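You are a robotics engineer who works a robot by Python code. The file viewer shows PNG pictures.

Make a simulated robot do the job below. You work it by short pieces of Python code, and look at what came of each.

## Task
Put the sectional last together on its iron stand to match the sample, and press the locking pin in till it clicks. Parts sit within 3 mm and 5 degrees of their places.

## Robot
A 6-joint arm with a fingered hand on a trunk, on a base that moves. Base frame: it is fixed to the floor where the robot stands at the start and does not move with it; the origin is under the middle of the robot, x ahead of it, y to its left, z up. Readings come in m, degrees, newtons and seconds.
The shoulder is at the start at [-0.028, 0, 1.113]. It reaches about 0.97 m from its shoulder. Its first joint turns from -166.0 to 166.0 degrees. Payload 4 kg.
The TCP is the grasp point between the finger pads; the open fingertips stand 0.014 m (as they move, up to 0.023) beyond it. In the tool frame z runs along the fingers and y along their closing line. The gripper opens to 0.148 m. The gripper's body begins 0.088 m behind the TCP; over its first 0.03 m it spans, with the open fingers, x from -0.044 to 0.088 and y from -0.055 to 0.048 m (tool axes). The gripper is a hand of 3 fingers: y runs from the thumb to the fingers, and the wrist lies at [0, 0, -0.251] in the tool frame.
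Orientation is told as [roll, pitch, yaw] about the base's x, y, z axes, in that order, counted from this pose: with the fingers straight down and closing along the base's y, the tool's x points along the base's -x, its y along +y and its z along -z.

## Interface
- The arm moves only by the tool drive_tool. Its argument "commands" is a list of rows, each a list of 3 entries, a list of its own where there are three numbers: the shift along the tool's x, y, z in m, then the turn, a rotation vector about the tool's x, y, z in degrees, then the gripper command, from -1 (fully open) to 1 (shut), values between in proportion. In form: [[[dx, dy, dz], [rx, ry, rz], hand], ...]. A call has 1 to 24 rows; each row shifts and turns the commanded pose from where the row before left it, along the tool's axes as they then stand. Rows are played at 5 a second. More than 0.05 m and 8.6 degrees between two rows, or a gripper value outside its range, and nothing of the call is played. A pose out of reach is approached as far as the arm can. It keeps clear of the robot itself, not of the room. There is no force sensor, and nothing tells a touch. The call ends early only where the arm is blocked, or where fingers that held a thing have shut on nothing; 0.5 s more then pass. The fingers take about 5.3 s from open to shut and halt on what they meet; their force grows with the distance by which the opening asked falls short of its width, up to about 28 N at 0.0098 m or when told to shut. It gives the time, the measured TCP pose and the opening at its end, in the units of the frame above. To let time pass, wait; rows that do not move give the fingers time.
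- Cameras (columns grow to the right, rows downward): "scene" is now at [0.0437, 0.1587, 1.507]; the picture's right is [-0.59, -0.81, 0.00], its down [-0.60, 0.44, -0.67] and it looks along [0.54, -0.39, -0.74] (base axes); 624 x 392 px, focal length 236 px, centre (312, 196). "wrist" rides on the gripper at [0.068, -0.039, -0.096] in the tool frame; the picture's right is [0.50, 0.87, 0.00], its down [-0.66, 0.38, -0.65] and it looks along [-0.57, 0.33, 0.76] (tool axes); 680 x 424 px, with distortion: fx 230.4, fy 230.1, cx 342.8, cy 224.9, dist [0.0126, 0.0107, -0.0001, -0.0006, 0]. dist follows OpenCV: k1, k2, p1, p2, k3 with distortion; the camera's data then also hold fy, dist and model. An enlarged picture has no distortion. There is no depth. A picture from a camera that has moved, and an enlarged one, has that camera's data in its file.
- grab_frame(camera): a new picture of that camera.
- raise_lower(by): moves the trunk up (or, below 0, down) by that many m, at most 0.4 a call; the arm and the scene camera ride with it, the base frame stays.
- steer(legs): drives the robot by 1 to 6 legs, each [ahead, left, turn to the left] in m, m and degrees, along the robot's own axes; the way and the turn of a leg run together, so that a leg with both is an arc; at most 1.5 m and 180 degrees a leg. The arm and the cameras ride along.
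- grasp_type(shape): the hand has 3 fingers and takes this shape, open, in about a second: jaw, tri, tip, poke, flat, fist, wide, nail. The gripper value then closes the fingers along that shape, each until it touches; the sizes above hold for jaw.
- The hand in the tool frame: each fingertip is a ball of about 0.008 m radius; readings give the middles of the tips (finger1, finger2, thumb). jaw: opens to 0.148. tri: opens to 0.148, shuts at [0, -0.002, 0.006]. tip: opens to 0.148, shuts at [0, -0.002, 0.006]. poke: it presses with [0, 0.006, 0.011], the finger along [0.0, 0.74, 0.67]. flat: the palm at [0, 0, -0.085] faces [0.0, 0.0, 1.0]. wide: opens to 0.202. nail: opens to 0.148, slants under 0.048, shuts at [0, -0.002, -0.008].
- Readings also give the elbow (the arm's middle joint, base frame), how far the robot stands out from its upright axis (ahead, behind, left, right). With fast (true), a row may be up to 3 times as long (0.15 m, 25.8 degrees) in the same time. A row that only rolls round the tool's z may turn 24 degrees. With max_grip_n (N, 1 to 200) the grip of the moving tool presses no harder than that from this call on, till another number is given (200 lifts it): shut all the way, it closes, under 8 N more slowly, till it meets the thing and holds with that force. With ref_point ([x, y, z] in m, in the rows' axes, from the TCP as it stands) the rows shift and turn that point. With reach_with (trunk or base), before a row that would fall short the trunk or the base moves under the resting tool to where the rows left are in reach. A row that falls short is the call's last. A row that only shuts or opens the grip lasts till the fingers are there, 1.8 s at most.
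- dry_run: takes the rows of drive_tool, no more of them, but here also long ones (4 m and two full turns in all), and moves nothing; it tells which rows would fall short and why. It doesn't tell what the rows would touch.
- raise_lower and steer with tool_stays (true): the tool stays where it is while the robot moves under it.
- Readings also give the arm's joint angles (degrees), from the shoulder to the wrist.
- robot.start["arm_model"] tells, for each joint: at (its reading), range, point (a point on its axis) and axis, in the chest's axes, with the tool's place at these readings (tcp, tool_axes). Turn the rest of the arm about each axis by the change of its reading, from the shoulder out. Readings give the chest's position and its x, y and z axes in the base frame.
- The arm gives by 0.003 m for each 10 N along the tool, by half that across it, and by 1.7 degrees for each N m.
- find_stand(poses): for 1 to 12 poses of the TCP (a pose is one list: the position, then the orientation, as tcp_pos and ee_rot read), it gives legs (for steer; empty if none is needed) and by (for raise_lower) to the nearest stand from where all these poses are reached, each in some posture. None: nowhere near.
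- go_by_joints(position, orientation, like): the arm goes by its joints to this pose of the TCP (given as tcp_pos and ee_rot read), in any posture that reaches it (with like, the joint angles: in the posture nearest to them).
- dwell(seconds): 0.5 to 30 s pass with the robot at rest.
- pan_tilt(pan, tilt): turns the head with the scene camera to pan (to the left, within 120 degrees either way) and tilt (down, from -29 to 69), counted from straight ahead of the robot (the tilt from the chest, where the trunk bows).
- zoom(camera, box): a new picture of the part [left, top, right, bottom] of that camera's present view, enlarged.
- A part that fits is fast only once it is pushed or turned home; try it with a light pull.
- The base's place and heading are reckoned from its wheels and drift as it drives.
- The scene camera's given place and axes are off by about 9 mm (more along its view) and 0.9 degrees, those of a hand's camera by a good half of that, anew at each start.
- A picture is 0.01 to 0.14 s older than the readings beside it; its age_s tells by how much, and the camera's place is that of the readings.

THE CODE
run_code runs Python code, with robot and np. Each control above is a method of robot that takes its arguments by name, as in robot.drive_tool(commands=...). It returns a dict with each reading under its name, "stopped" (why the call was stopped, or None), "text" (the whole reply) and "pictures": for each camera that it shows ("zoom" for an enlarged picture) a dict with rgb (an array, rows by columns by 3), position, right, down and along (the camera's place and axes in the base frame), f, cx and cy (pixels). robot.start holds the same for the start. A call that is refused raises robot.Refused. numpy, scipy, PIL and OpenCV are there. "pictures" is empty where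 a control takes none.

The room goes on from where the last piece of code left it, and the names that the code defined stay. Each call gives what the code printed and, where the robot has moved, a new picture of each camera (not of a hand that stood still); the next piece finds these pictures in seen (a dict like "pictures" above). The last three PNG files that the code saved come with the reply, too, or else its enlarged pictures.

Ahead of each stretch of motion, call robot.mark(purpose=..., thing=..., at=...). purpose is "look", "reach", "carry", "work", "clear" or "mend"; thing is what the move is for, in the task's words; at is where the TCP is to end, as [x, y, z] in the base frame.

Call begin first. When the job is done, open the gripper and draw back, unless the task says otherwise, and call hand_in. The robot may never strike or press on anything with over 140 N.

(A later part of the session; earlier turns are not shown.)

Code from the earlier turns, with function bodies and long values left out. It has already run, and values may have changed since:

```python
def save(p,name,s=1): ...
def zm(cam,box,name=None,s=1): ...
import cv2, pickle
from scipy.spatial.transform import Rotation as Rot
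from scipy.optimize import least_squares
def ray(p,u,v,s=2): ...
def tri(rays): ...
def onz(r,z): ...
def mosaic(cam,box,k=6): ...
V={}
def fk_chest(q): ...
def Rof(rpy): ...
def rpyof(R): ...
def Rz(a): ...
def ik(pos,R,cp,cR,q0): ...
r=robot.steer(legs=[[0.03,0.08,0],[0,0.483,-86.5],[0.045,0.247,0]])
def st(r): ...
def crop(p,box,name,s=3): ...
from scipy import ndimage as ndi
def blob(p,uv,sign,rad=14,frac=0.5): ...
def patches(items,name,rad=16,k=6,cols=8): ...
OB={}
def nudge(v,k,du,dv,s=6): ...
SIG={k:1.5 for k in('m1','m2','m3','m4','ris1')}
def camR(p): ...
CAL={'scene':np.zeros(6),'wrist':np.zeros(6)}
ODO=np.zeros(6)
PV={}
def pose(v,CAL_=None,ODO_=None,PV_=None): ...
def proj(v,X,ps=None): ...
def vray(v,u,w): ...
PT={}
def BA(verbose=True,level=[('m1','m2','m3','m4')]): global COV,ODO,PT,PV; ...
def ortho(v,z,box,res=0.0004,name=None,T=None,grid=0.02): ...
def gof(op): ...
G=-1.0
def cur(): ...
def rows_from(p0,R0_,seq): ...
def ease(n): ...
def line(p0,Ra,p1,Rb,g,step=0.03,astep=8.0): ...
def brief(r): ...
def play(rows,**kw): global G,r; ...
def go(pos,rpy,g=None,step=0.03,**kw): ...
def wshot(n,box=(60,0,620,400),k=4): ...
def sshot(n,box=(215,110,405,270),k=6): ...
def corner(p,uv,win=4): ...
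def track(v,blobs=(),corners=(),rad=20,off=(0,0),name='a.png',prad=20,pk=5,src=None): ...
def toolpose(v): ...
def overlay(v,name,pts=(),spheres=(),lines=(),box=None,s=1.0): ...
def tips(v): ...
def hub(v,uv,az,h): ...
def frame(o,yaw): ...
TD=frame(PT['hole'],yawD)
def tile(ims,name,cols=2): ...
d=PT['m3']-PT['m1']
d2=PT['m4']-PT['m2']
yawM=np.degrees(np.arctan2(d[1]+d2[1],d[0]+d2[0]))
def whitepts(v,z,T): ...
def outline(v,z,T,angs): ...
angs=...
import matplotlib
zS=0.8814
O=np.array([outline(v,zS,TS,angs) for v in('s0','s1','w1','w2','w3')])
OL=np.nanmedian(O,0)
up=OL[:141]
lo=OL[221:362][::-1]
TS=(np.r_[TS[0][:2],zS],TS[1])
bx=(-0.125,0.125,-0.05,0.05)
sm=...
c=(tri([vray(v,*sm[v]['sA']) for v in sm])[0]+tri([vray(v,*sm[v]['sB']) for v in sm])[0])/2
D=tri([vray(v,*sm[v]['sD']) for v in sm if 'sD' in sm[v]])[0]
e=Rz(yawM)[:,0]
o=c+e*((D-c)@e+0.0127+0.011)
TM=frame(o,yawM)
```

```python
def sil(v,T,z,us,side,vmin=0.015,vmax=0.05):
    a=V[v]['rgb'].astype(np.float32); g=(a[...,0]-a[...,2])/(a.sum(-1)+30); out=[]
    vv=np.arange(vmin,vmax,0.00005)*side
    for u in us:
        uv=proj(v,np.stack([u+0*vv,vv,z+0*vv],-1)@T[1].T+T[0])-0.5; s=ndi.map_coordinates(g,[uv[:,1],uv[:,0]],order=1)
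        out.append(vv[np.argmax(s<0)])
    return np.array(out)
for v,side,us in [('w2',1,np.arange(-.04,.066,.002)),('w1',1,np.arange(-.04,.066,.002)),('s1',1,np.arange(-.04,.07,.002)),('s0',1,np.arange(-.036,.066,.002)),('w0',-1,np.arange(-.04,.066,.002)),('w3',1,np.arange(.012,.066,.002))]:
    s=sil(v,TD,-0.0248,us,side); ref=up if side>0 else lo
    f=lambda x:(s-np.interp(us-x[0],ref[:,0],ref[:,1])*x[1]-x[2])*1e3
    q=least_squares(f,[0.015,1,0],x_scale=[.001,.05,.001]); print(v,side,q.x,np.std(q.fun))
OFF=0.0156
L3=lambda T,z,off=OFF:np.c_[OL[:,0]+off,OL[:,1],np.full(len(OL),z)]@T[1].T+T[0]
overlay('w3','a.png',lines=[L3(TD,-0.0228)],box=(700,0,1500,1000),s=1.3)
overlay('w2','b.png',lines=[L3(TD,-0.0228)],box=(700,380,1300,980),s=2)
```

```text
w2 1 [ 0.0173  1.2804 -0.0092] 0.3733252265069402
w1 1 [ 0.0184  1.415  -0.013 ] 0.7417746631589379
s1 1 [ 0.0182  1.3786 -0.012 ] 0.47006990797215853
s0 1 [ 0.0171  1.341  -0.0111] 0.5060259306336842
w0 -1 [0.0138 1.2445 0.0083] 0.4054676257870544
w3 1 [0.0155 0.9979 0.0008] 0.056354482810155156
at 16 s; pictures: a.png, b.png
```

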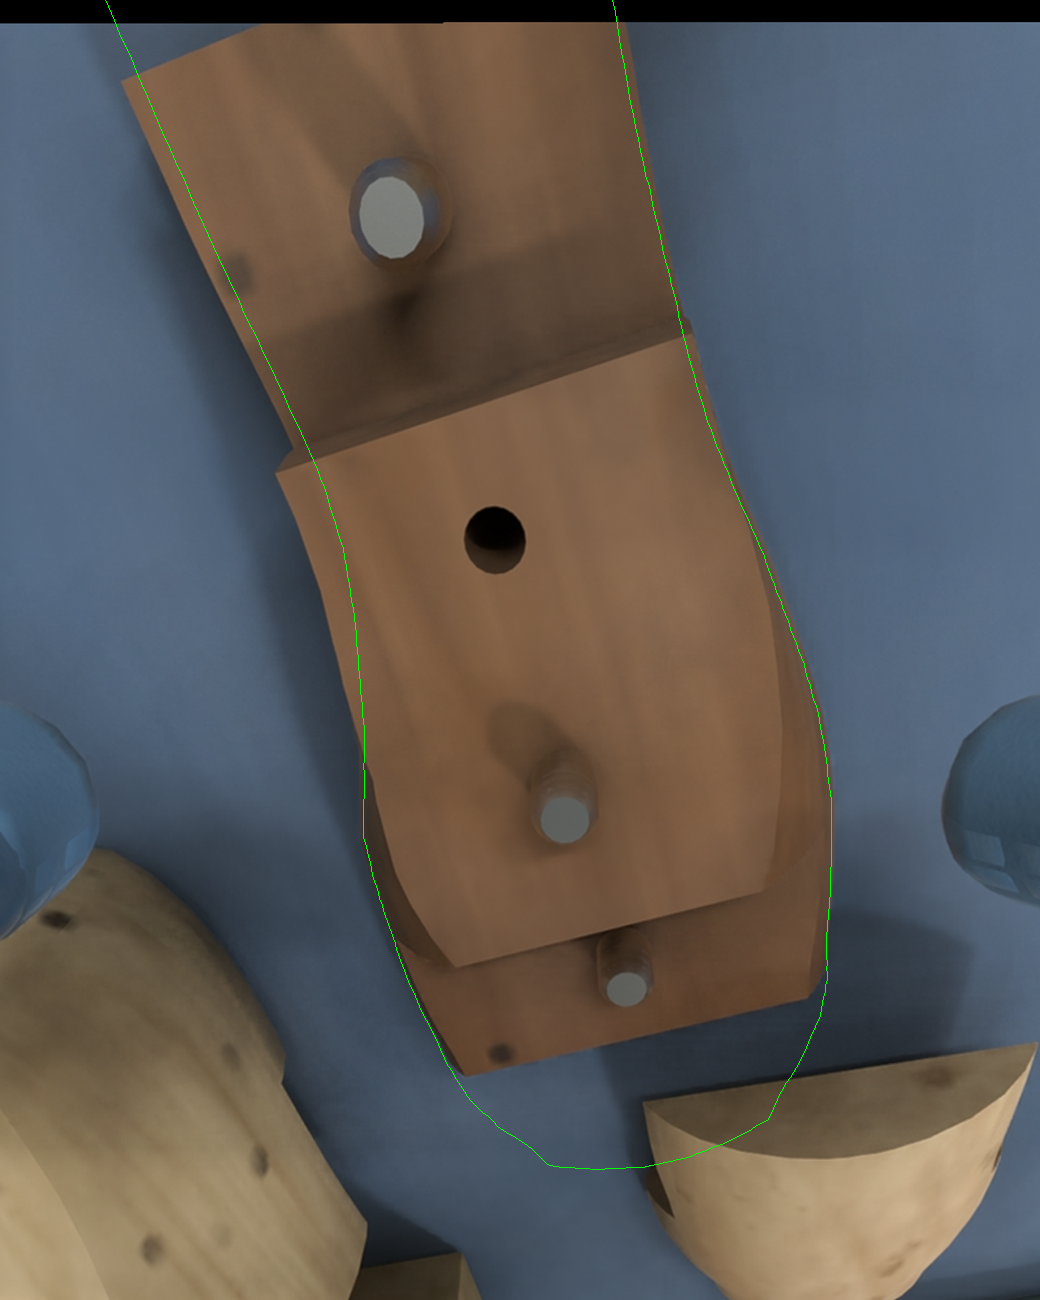

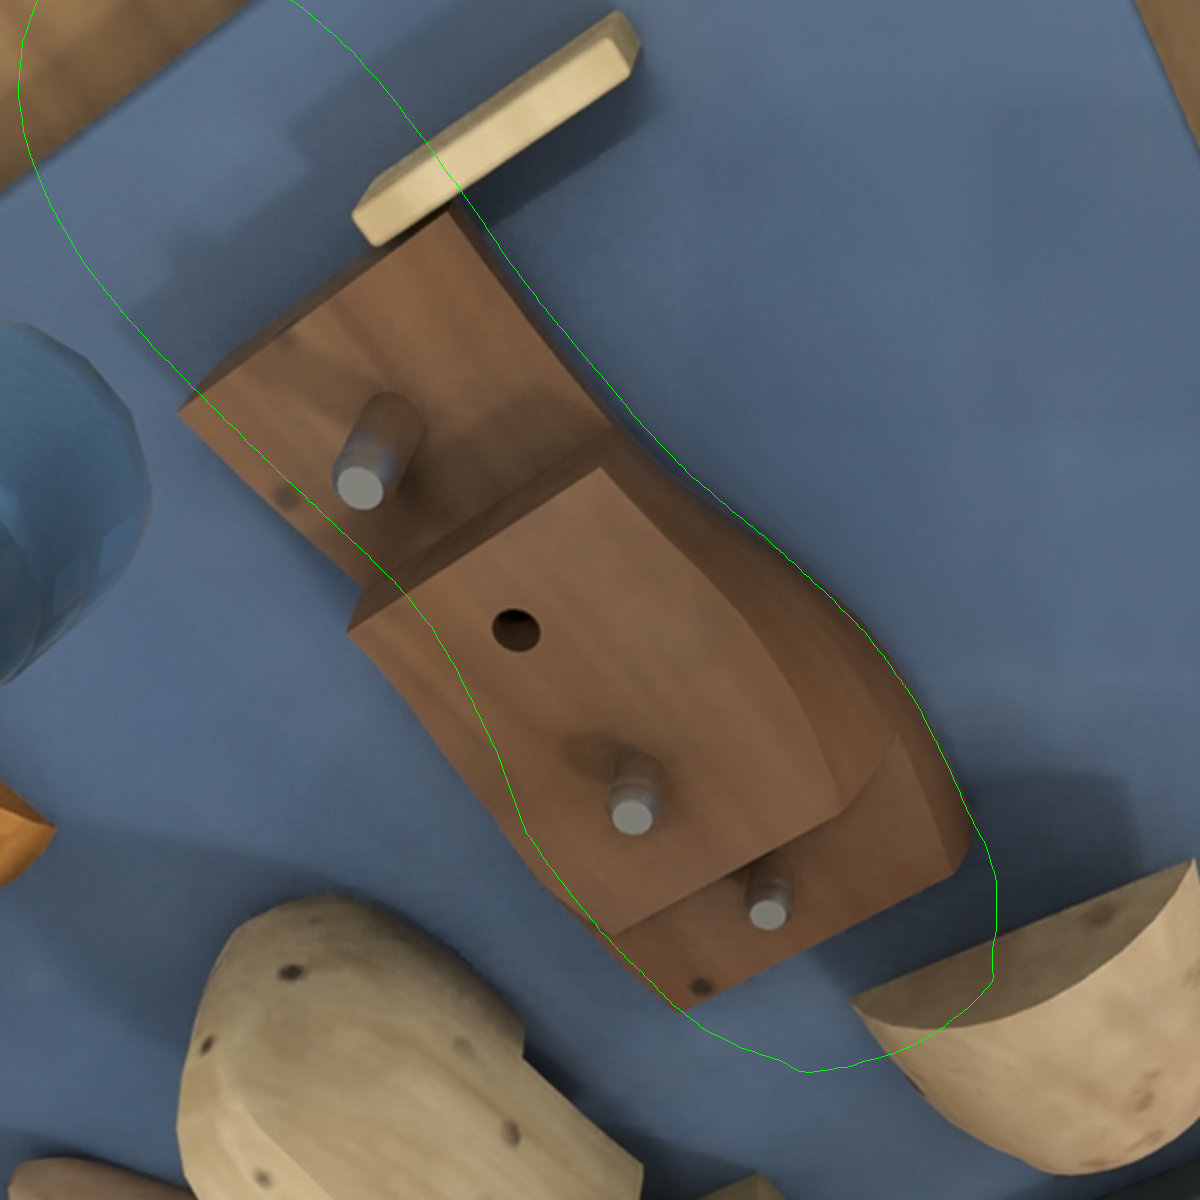

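```python
OFF=0.01555
def sdf_poly(poly,res=0.00025,ext=0.16):
    n=int(2*ext/res); m=np.zeros((n,n),np.uint8); cv2.fillPoly(m,[np.round((np.array(poly)+ext)/res).astype(np.int32)],1)
    D=(ndi.distance_transform_edt(m==0)-ndi.distance_transform_edt(m==1))*res; D=ndi.gaussian_filter(D,3); gy,gx=np.gradient(D)
    def f(P):
        c=[(P[...,1]+ext)/res,(P[...,0]+ext)/res]; return [ndi.map_coordinates(A,c,order=1,mode='nearest') for A in(D,gx,gy)]
    return f
def contacts(f,c,az):
    rr=np.arange(0.085,0.005,-0.0001); out=[]
    for a in np.radians(az+np.array([0,120,240])):
        e=np.array([np.cos(a),np.sin(a)]); P=c+rr[:,None]*e; D,gx,gy=f(P); i=np.argmax(D<0.008)
        ang=(np.degrees(np.arctan2(gy[i],gx[i])-a)+180)%360-180; out.append((rr[i],ang,P[i]))
    return out
pl=OL+[OFF,0]; pl[:,0]=pl[:,0].clip(-0.0453,0.0764); fD=sdf_poly(pl)
for az in (-5,-10,-15,-20,-25):
    c=np.array([0.04,-0.005])
    for it in range(12):
        o=contacts(fD,c,az); rs=np.array([a[0] for a in o]); A=np.radians(az+np.array([0,120,240])); c=c+0.6*np.array([rs@np.cos(A),rs@np.sin(A)])
    print(az,c*1e3,[(round(a[0]*1e3,1),round(a[1]),np.round(a[2]*1e3)) for a in o],'world',TD[0]+TD[1]@np.r_[c,0])
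print('toe corner in dark frame',(PT['tM']-TD[0])@TD[1]*1e3)
```

```text
-5 [41.9345  0.9335] [(np.float64(42.6), 5, array([84., -3.])), (np.float64(42.6), -11, array([24., 40.])), (np.float64(42.7), 21, array([ 17., -34.]))] world [ 0.4889 -0.1138  0.8949]
-10 [42.0455 -0.1371] [(np.float64(43.0), 10, array([84., -8.])), (np.float64(43.1), -11, array([27., 40.])), (np.float64(43.0), 22, array([ 14., -33.]))] world [ 0.4891 -0.1149  0.8949]
-15 [42.235  -1.2953] [(np.float64(43.7), 15, array([ 84., -13.])), (np.float64(43.7), -4, array([31., 41.])), (np.float64(43.7), 31, array([ 11., -32.]))] world [ 0.4894 -0.116   0.8949]
-20 [42.5322 -2.6039] [(np.float64(44.6), 20, array([ 84., -18.])), (np.float64(44.6), 0, array([35., 41.])), (np.float64(44.6), 31, array([  8., -31.]))] world [ 0.4899 -0.1173  0.8949]
-25 [42.7869 -4.0635] [(np.float64(45.9), 25, array([ 84., -23.])), (np.float64(45.9), -5, array([39., 42.])), (np.float64(46.0), 41, array([  5., -30.]))] world [ 0.4903 -0.1187  0.8949]
toe corner in dark frame [ 89.5349  -3.6869 -12.9903]
at 16 s; pictures: none, as the robot has not moved
```

```python
robot.mark(purpose='reach',thing='dark middle piece of the last',at=[0.4899,-0.1173,0.8835])
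def path(ways,**kw):
    p0,Ra=cur(); seq=[]; p,R=p0,Ra
    for w in ways:
        q=np.array(w[0],float); Q=w[1] if np.shape(w[1])==(3,3) else Rof(w[1]); n=w[3]
        rv=Rot.from_matrix(Q@R.T).as_rotvec()
        seq+=[(p+(q-p)*u,Rot.from_rotvec(rv*u).as_matrix()@R,w[2]) for u in np.arange(1,n+1)/n]; p,R=q,Q
    return play(rows_from(p0,Ra,seq),**kw)
g=gof(0.086)
path([([0.4899,-0.1173,0.92],[0,0,-44.4],g,2),([0.4899,-0.1173,0.892],[0,0,-44.4],g,3),([0.4899,-0.1173,0.884],[0,0,-44.4],g,2)])
wshot('w4'); sshot('s4')
overlay('w4','a.png',spheres=[(x,0.008) for x in tips('w4')],s=0.7)
overlay('s4','b.png',spheres=[(x,0.008) for x in tips('s4')],box=(560,280,1020,670),s=3)
```

```text
t 17.8 tcp [0.4872, -0.1177, 0.8855] [0.0, 0.0, -44.4] open 0.0854 stopped None 
 tips [[0.0429, 0.0244, 0.006], [-0.0444, 0.0246, 0.0065], [0.0002, -0.0509, 0.006]] radii [49.4 50.8 50.9] 
 q [12.1, 30.8, 0.0, 102.0, 2.8, 39.3, -147.4] chest [0.5705, 0.4175, 1.1177] {"joints allow a turn about the tool's z of": [320.0, -20.0]}
at 18 s; pictures: scene, wrist, a.png, b.png
```

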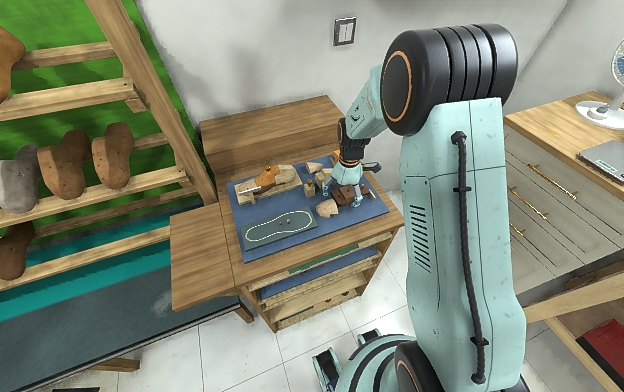

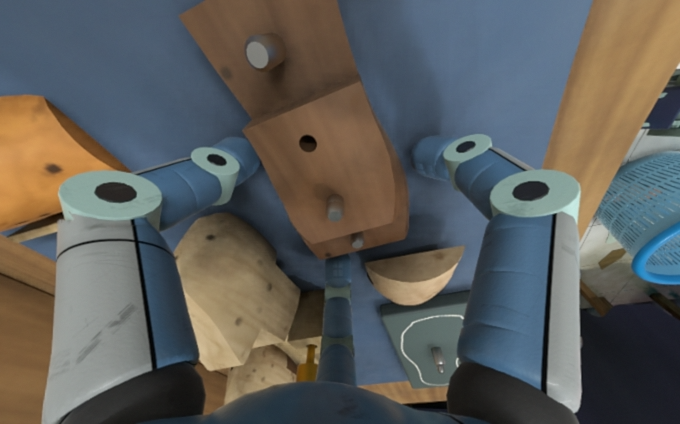

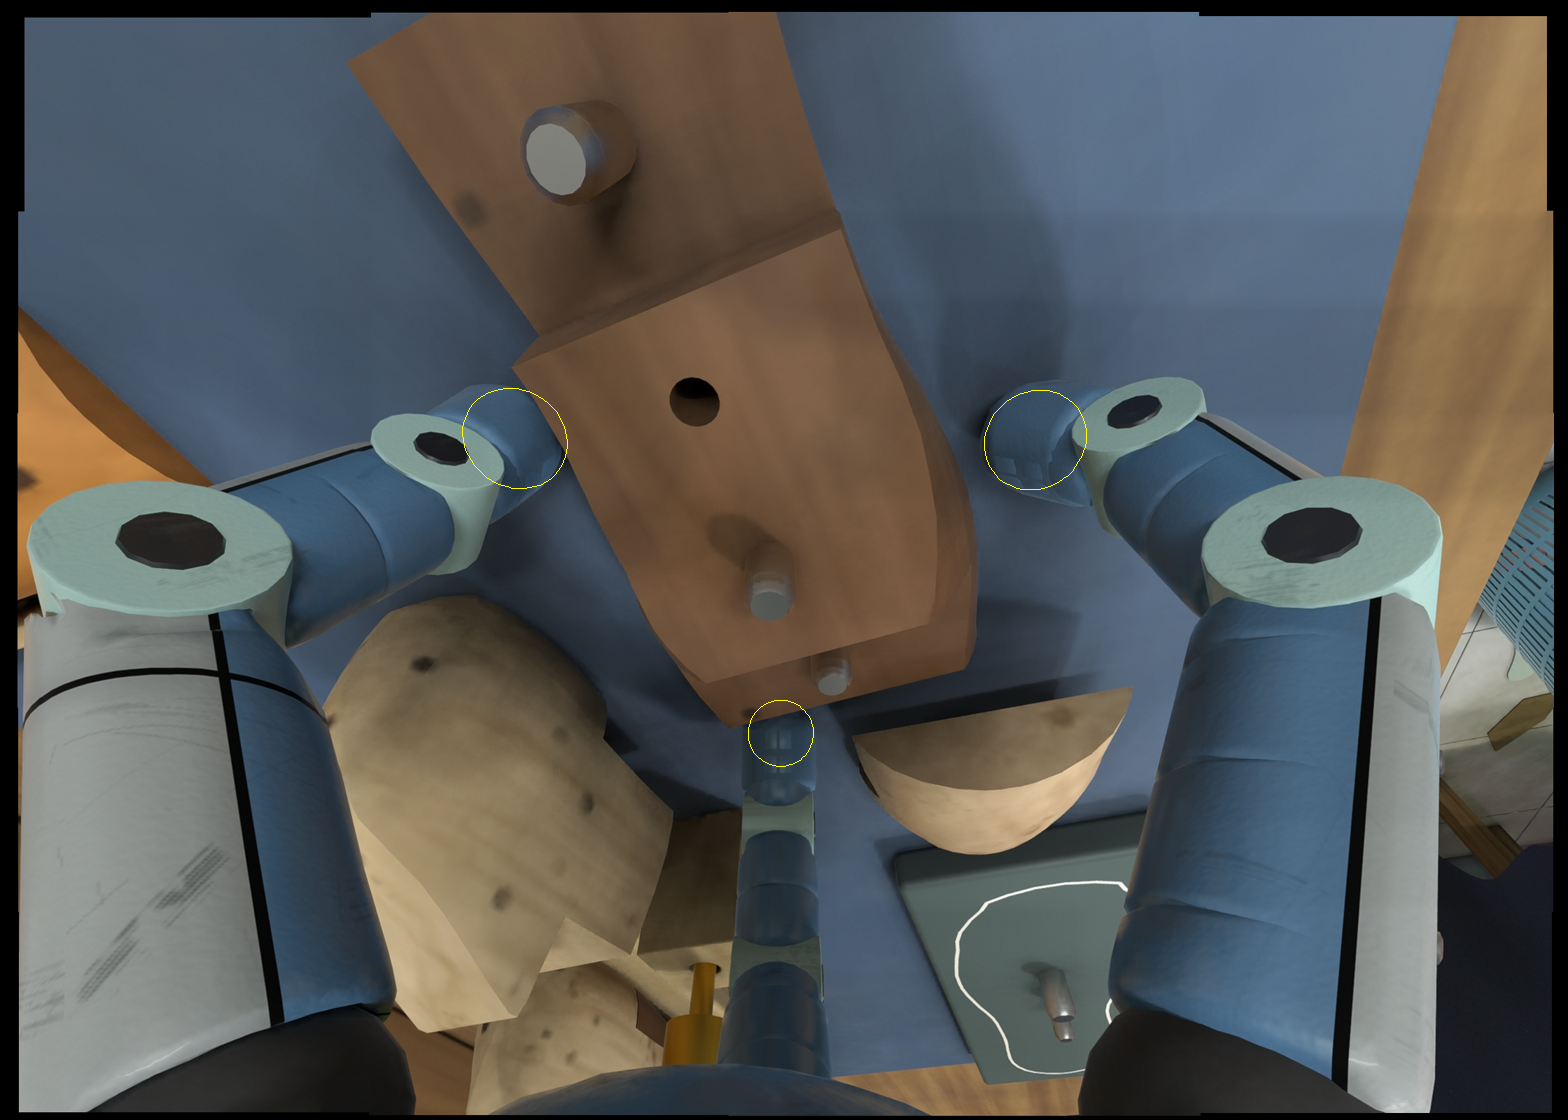

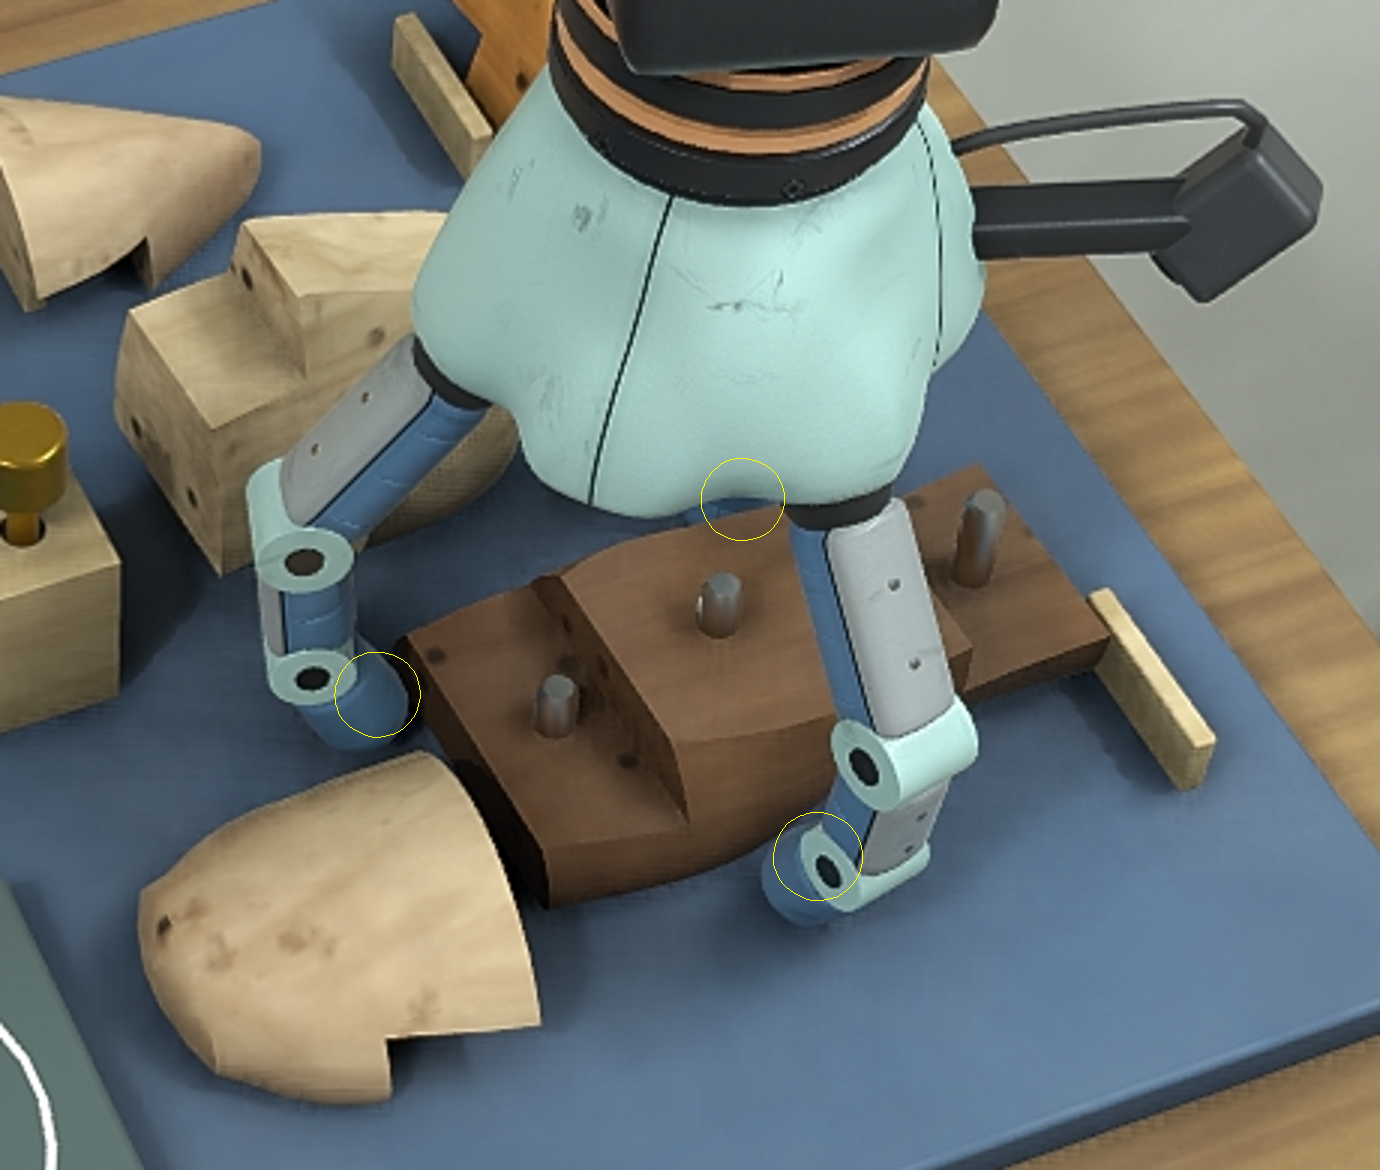

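```python
track('w4',['dh','hole'],rad=70,prad=60,pk=1,name='b.png'); track('w4',['dm','dt','kor1','kha','khb','khc'],['cP','cM','rM','tP','tM'],rad=44,prad=36,pk=2); V['w4']['sg']=2.0
BA(False)
for v in('w1','w2','w3','w4'):
    t,R=toolpose(v); print(v,R.T@(np.array(V[v]['position'])-t)*1e3,np.degrees(Rot.from_matrix(R.T@camR(V[v])).as_rotvec()))
print(PT['hole'],PT['pegS'])
```

```text
{'dh': [-7.8, 0.2], 'hole': [-3.2, 4.5]}
Traceback (most recent call last):
  File "code25", line 2, in <module>
    track('w4',['dh','hole'],rad=70,prad=60,pk=1,name='b.png'); track('w4',['dm','dt','kor1','kha','khb','khc'],['cP','cM','rM','tP','tM'],rad=44,prad=36,pk=2); V['w4']['sg']=2.0
                                                                ~~~~~^^^^^^^^^^^^^^^^^^^^^^^^^^^^^^^^^^^^^^^^^^^^^^^^^^^^^^^^^^^^^^^^^^^^^^^^^^^^^^^^^^^^^^^^^^
  File "code15", line 16, in track
    for k in blobs: OB[v][k]=blob(V[v],proj(v,src[k])+off,1 if k.rstrip('0123456789_') in BR else -1,rad=rad)
                             ~~~~^^^^^^^^^^^^^^^^^^^^^^^^^^^^^^^^^^^^^^^^^^^^^^^^^^^^^^^^^^^^^^^^^^^^^^^^^^^^
  File "code10", line 8, in blob
    a=cv2.resize(g[t:t+2*rad+1,l:l+2*rad+1],None,fx=k,fy=k,interpolation=cv2.INTER_CUBIC)*sign
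      ~~~~~~~~~~^^^^^^^^^^^^^^^^^^^^^^^^^^^^^^^^^^^^^^^^^^^^^^^^^^^^^^^^^^^^^^^^^^^^^^^^^
cv2.error: OpenCV(4.12.0) /io/opencv/modules/imgproc/src/resize.cpp:4208: error: (-215:Assertion failed) !ssize.empty() in function 'resize'
at 18 s; pictures: b.png
```

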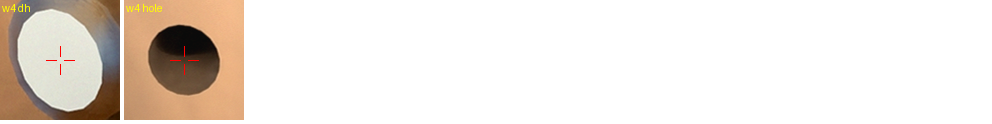

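```python
track('w4',['dm','dt','kha','khb','khc'],['cP','cM','rM','tP','tM'],rad=44,prad=36,pk=2); V['w4']['sg']=2.0
BA(False)
for v in('w1','w2','w3','w4'):
    t,R=toolpose(v); print(v,R.T@(np.array(V[v]['position'])-t)*1e3,np.degrees(Rot.from_matrix(R.T@camR(V[v])).as_rotvec()))
print(PT['hole'],PT['pegS'])
```

```text
{'dm': [0.0, 0.0], 'dt': [3.0, 4.2], 'kha': [-4.3, 7.0], 'khb': [-3.3, 9.9], 'khc': [-2.1, 8.6], 'cP': [4.5, 2.5], 'cM': [-7.1, 4.6], 'rM': [-10.9, -1.4], 'tP': [3.9, 6.8], 'tM': [-3.6, 6.1]}
scene mm [10.3511  2.4094 -3.2856] deg [ 0.4425 -0.2358 -0.1539] sd [1.4218 2.6179 3.1166] [0.089  0.1769 0.2022]
wrist mm [4.7251 3.6908 6.1464] deg [-0.103  -0.0078  0.2589] sd [1.2501 2.5774 3.2264] [0.0651 0.1674 0.1968]
odo [-0.01   -0.0053  0.0002] [-0.0048  0.0017 -0.2442] cost 90.41987846036068 212
s0 rms 0.53 {'oT2': 1.5, 'm2': 1.3} [-0.03  0.08 -0.03] [0.02 0.   0.01]
w0 rms 0.64 {'oT2': 1.3, 'hTP': 1.3} [ 0.03 -0.08  0.1 ] [-0.   -0.01 -0.01]
s1 rms 0.77 {'hTP': 3.2} [-0.09 -0.04  0.03] [-0.01  0.02 -0.01]
w1 rms 0.70 {'tM': 1.5, 'hTP': 2.3} [0.04 0.03 0.03] [-0.01  0.03  0.01]
w2 rms 0.35 {} [ 0.17 -0.08 -0.27] [0.01 0.   0.03]
w3 rms 0.58 {} [-0.13  0.06  0.72] [ 0.01 -0.02 -0.01]
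w4 rms 2.47 {'dm': 6.4, 'dt': 2.8, 'cP': 2.9, 'tM': 3.4} [ 0.02  0.03 -0.42] [ 0.02 -0.   -0.02]
w1 [ 67.8008 -39.1952 -96.4   ] [-37.0391 -21.3425  57.3818]
w2 [ 68.1293 -40.4331 -96.9384] [-36.8491 -21.4309  57.3104]
w3 [ 67.9642 -41.14   -96.1283] [-37.0726 -21.2874  57.3105]
w4 [ 66.9668 -40.5253 -98.6   ] [-37.114  -21.2249  57.3208]
[ 0.4481 -0.1173  0.8965] [ 0.7194 -0.0653  0.8978]
at 18 s; pictures: a.png
```

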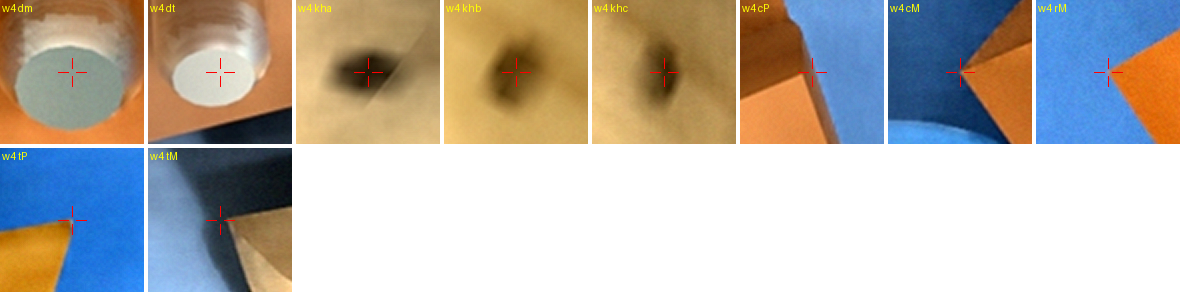

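```python
nudge('w4','dm',-3,15,2);nudge('w4','dt',-8,4,2);nudge('w4','cP',-8,0,2);nudge('w4','tM',7,-2,2)
import inspect
PVS=np.r_[[0.0006]*3,[np.radians(0.08)]*3]
def BA(verbose=True,level=[('m1','m2','m3','m4')]):
    global ODO,PV,PT
    views=[v for v in OB if len(OB[v])>=3]; names=sorted({k for v in views for k in OB[v] if sum(k in OB[w] for w in views)>1})
    X0=np.array([PT[k] if k in PT else tri([vray(v,*OB[v][k]) for v in views if k in OB[v]])[0] for k in names]); nv=len(views)
    def un(x): return {'scene':x[:6],'wrist':x[6:12]},x[12:18],{v:x[18+6*i:24+6*i] for i,v in enumerate(views)},dict(zip(names,x[18+6*nv:].reshape(-1,3)))
    def f(x):
        C,O,Pv,X=un(x); res=[]
        for v in views:
            ks=[k for k in OB[v] if k in X]
            e=proj(v,np.array([X[k] for k in ks]),pose(v,C,O,Pv))-np.array([OB[v][k] for k in ks])
            res.append((e/np.array([SIG.get(k,0.5) for k in ks])[:,None]/V[v].get('sg',1)).ravel()); res.append(Pv[v]/PVS)
        res.append(C['scene']/np.r_[.005,.005,.008,[np.radians(.55)]*3]); res.append(C['wrist']/np.r_[.003,.003,.005,[np.radians(.33)]*3])
        res.append(O/np.r_[.03,.03,.0005,np.radians(.04),np.radians(.04),np.radians(3)])
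        for g in level:
            z=np.array([X[k][2] for k in g]); res.append((z-z.mean())/0.0003)
        return np.concatenate(res)
    x0=np.r_[CAL['scene'],CAL['wrist'],ODO,np.concatenate([PV.get(v,np.zeros(6)) for v in views]),X0.ravel()]
    s=least_squares(f,x0,x_scale=0.001,loss='soft_l1',f_scale=2)
    C,ODO,Pv,X=un(s.x); CAL.update(C); PV.update(Pv); PT.update(X)
    sd=np.sqrt(np.diag(np.linalg.inv(s.jac.T@s.jac))); Cs,_,_,Xs=un(sd)
    for c in C: print(c,'mm',C[c][:3]*1e3,'deg',np.degrees(C[c][3:]),'sd',Cs[c][:3]*1e3,np.degrees(Cs[c][3:]))
    print('cost',s.cost,len(s.fun)-len(x0),'dh-dt',np.linalg.norm((PT['dh']-PT['dt'])[:2]))
    for v in views:
        e={k:float(np.linalg.norm(proj(v,X[k])-OB[v][k])) for k in OB[v] if k in X}
        print(v,'rms %.2f'%np.sqrt(np.mean(np.square(list(e.values())))),{k:round(a,1) for k,a in e.items() if a>1.3*V[v].get('sg',1)},np.round(PV[v][:3]*1e3,2),np.round(np.degrees(PV[v][3:]),2))
    if verbose:
        for k in names: print(k,X[k],np.round(Xs[k]*1e3,1))
BA(False)
a=np.radians(40.9); er=np.array([0.5,np.sqrt(.75),0]); eh=np.array([-np.sqrt(.75),0.5,0]); ez=np.array([0,0,1.])
RC=np.array([er,eh*np.cos(a)-ez*np.sin(a),eh*np.sin(a)+ez*np.cos(a)]).T; tC=np.array([0.0681,-0.0393,-0.096])
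print(np.degrees(Rot.from_matrix(RC).as_rotvec()))
def cam_in_tool():
    c=CAL['wrist']; return tC+RC@c[:3],RC@Rot.from_rotvec(c[3:]).as_matrix()
def vtool(v):
    t,R=pose(v); tc,Rc=cam_in_tool(); Q=R@Rc.T; return t-Q@tc,Q
for v in('w1','w2','w3','w4'):
    t,R=vtool(v); Q=camR(V[v])@RC.T
    print(v,'vision',t,rpyof(R),'| cam reading',np.array(V[v]['position'])-Q@tC,rpyof(Q),'| tcp',V[v]['st']['tcp_pos'],V[v]['st']['ee_rot'])
print(PT['hole'],PT['m1'],cam_in_tool()[0])
```

```text
scene mm [10.0286  2.192  -3.1576] deg [ 0.4135 -0.1936 -0.1128] sd [1.7501 2.6703 3.3572] [0.1013 0.1943 0.2191]
wrist mm [4.5553 3.1761 6.1872] deg [-0.0789 -0.0381  0.3144] sd [1.683  2.6197 3.3148] [0.0748 0.1824 0.2117]
cost 63.0146184481743 212 dh-dt 0.08943858841638876
s0 rms 0.53 {'oT2': 1.5, 'm2': 1.4} [-0.11  0.13 -0.07] [ 0.01 -0.    0.01]
w0 rms 0.61 {'oT2': 1.3} [ 0.11 -0.14  0.29] [ 0.01 -0.   -0.02]
s1 rms 0.77 {'hTP': 3.2} [-0.18 -0.09  0.05] [-0.01  0.02 -0.  ]
w1 rms 0.69 {'tM': 1.7, 'hTP': 2.3} [ 0.18 -0.03  0.16] [-0.01  0.05  0.01]
w2 rms 0.32 {} [ 0.21 -0.13 -0.4 ] [ 0.01 -0.    0.04]
w3 rms 0.52 {} [-0.18  0.07  0.59] [ 0.03 -0.03 -0.02]
w4 rms 0.54 {} [-0.02  0.17 -0.65] [ 0.    0.   -0.03]
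[-37.0313 -21.38    57.3359]
w1 vision [0.3099 0.0656 1.1138] [ -0.0193   0.0319 -87.62  ] | cam reading [0.3098 0.0656 1.1137] [  0.0336   0.036  -87.6286] | tcp [0.3097, 0.0659, 1.1133] [0.0, 0.0, -87.6]
w2 vision [ 0.4215 -0.0554  1.0305] [ -0.1679  -0.1524 -56.9637] | cam reading [ 0.4212 -0.0553  1.0309] [ -0.1773  -0.1589 -57.0058] | tcp [0.4225, -0.0546, 1.0301] [0.0, -0.2, -57.0]
w3 vision [ 0.4862 -0.1219  0.9444] [  0.0022   0.0439 -39.959 ] | cam reading [ 0.4863 -0.122   0.9438] [ -0.0355   0.047  -39.9426] | tcp [0.4874, -0.1207, 0.9437] [-0.1, 0.0, -40.0]
w4 vision [ 0.4872 -0.1189  0.8874] [  0.1292   0.081  -44.3569] | cam reading [ 0.4872 -0.119   0.8881] [  0.1265   0.0784 -44.328 ] | tcp [0.4872, -0.1177, 0.8855] [0.0, 0.0, -44.4]
[ 0.4476 -0.1173  0.8958] [ 0.3668 -0.0163  0.8669] [ 0.0648 -0.0321 -0.0934]
at 18 s; pictures: none, as the robot has not moved
```

```python
q=robot.grab_frame(camera='wrist'); print(q['text'],q['pictures']['wrist']['position'],V['w4']['position'],r['pictures']['wrist']['position'] if r['pictures'] else None, list(r['pictures']))
print(robot.dry_run(commands=[[[0,0,0],[0,0,0],G]])['text'])
zm('wrist',[380,100,500,200],'a.png',2)
zm('scene',[315,180,375,215],'b.png',2)
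```

```text
taken [ 0.411  -0.0998  0.9841] [ 0.411  -0.0998  0.9841] None []
every row is in reach
fingertips at the last pose, as now bent (base frame): [[0.473, -0.069, 0.879], [0.536, -0.131, 0.879], [0.452, -0.154, 0.879]]
at 18 s; pictures: scene, wrist, a.png, b.png
```

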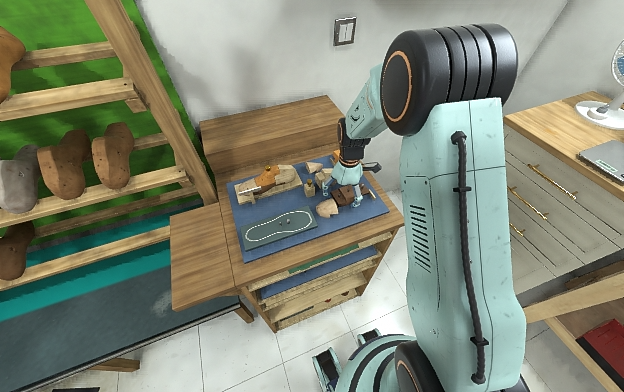

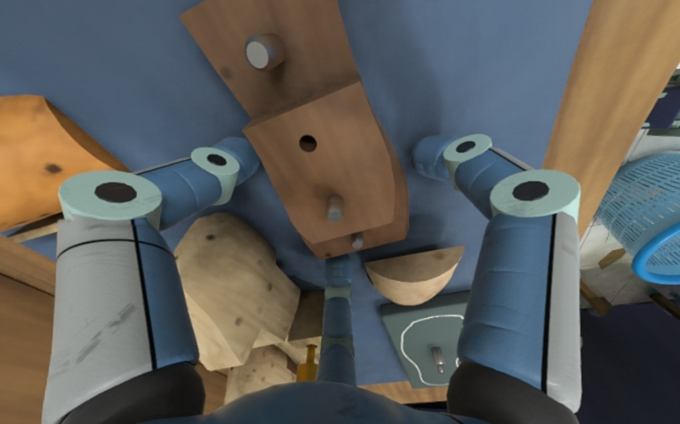

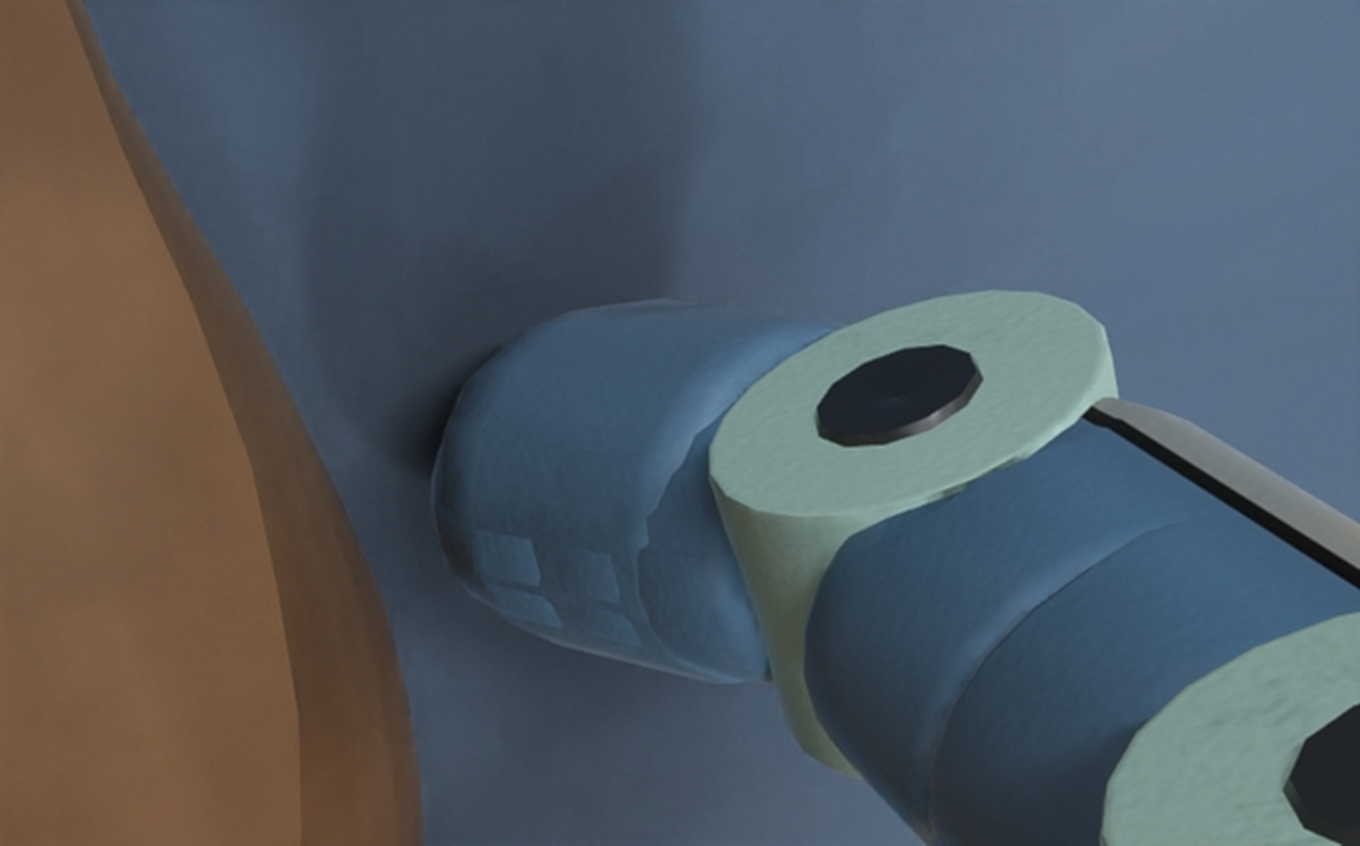

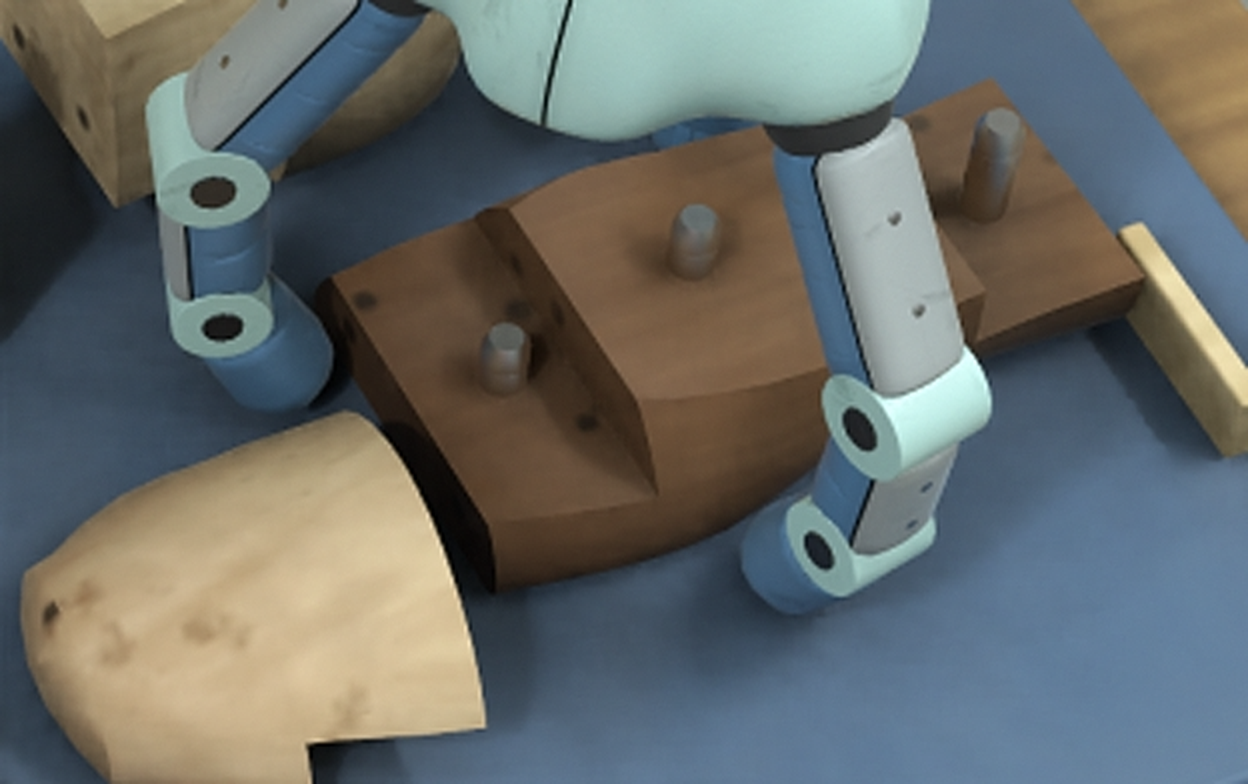

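```python
def hubw(v,uv,az,h=0.010):
    p=V[v]; o,Rc=cam_in_tool(); d=Rc@np.array([(uv[0]-p['cx'])/p['f'],(uv[1]-p['cy'])/p['f'],1])
    e=np.array([np.cos(np.radians(az)),np.sin(np.radians(az)),0]); n=np.array([-e[1],e[0],0]); h=h*np.sign(o@n)
    X=o+d*(h-o@n)/(d@n); return np.round([X@e*1e3,X[2]*1e3],2)
def darkc(v,uv,rad=130):
    a=V[v]['rgb'][...,1].astype(float); u,w=int(uv[0]),int(uv[1]); l,t=max(u-rad,0),max(w-rad,0); a=a[t:w+rad,l:u+rad]
    lab,_=ndi.label(a<(a[w-t,u-l]+np.percentile(a,85))/2); m=ndi.binary_fill_holes(lab==lab[w-t,u-l]); y,x=ndi.center_of_mass(m); return (l+x+.5,t+y+.5)
def hubs(v,guess):
    return [hubw(v,darkc(v,uv),az) for uv,az in zip(guess,(30,30,-90,-90))]
print('w0',hubs('w0',np.array([(1338,317),(1275,128),(102,324),(171,132)])/.6))
for v in('w2','w3'): print(v,hubs(v,np.array([(1418,573),(1231,436),(167,579),(453,473)])/.75))
print('w4',hubs('w4',np.array([(1312,535),(1134,412),(171,540),(441,448)])/.7))
def fkw(s):
    p,R,_=fk_chest(s['joint angles']); cR=np.array(s['chest axes']).T; return cR@p+np.array(s['chest position'])
for v in('w0','w1','w2','w3','w4'): print(v,(fkw(V[v]['st'])-V[v]['st']['tcp_pos'])*1e3,(fkw(V[v]['st'])-vtool(v)[0])*1e3)
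```

```text
w0 [array([ 65.46, -45.64]), array([ 75.88, -16.14]), array([ 63.79, -44.47]), array([ 75.32, -14.66])]
w2 [array([ 64.91, -45.41]), array([ 62.93, -14.27]), array([ 65.01, -45.33]), array([ 55.11, -14.66])]
w3 [array([ 64.93, -45.43]), array([ 62.95, -14.19]), array([ 65.  , -45.33]), array([ 55.09, -14.66])]
w4 [array([ 64.25, -44.94]), array([ 61.17, -13.7 ]), array([ 64.22, -44.77]), array([ 52.98, -14.52])]
w0 [ 0.125   0.6699 -1.0882] [11.5879  4.7018 -1.3235]
w1 [-0.7576 -0.6262 -0.1305] [-0.9996 -0.3392 -0.6452]
w2 [-1.35    0.7549  0.269 ] [-0.333   1.5213 -0.093 ]
w3 [-0.9142  0.437   0.7564] [0.2827 1.6291 0.0228]
w4 [0.0849 0.8527 1.0988] [ 0.0859  2.0358 -0.8469]
at 18 s; pictures: none, as the robot has not moved
```

```python
def rel(d,rv=(0,0,0),g=None,n=1,R=None):
    R=cur()[1] if R is None else R
    return [[[float(a) for a in R.T@np.array(d,float)/n],[float(a) for a in R.T@np.array(rv,float)/n],float(G if g is None else g)] for i in range(n)]
def hold(g,n=1): return [[[0,0,0],[0,0,0],float(g)] for i in range(n)]
def camtool(p=None):
    p=p or robot.grab_frame(camera='wrist')['pictures']['wrist']; Q=camR(p)@RC.T; return np.array(p['position'])-Q@tC,Q
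play(rel([0.0027,0.0022,-0.002],n=2,g=gof(0.080))+hold(gof(0.080)))
t,Q=camtool(); print(t,rpyof(Q))
wshot('w5'); print('w5',hubs('w5',np.array([(1305,535),(1124,412),(180,540),(451,448)])/.7))
save(V['w5'],'a.png',0.7)
```

```text
t 18.9 tcp [0.4892, -0.117, 0.8867] [0.0, -0.1, -44.3] open 0.0796 stopped None 
 tips [[0.0395, 0.0218, 0.0071], [-0.04, 0.0224, 0.0062], [-0.0002, -0.0505, 0.0059]] radii [45.1 45.8 50.5] 
 q [11.9, 30.6, 0.0, 102.3, 2.8, 39.1, -147.3] chest [0.5703, 0.4175, 1.1176] {"joints allow a turn about the tool's z of": [320.0, -20.0]}
[ 0.4889 -0.1172  0.8869] [  0.0121   0.0157 -44.3699]
w5 [array([ 62.13, -43.62]), array([ 58.28, -15.27]), array([ 63.49, -44.27]), array([ 52.13, -14.07])]
at 19 s; pictures: scene, wrist, a.png
```

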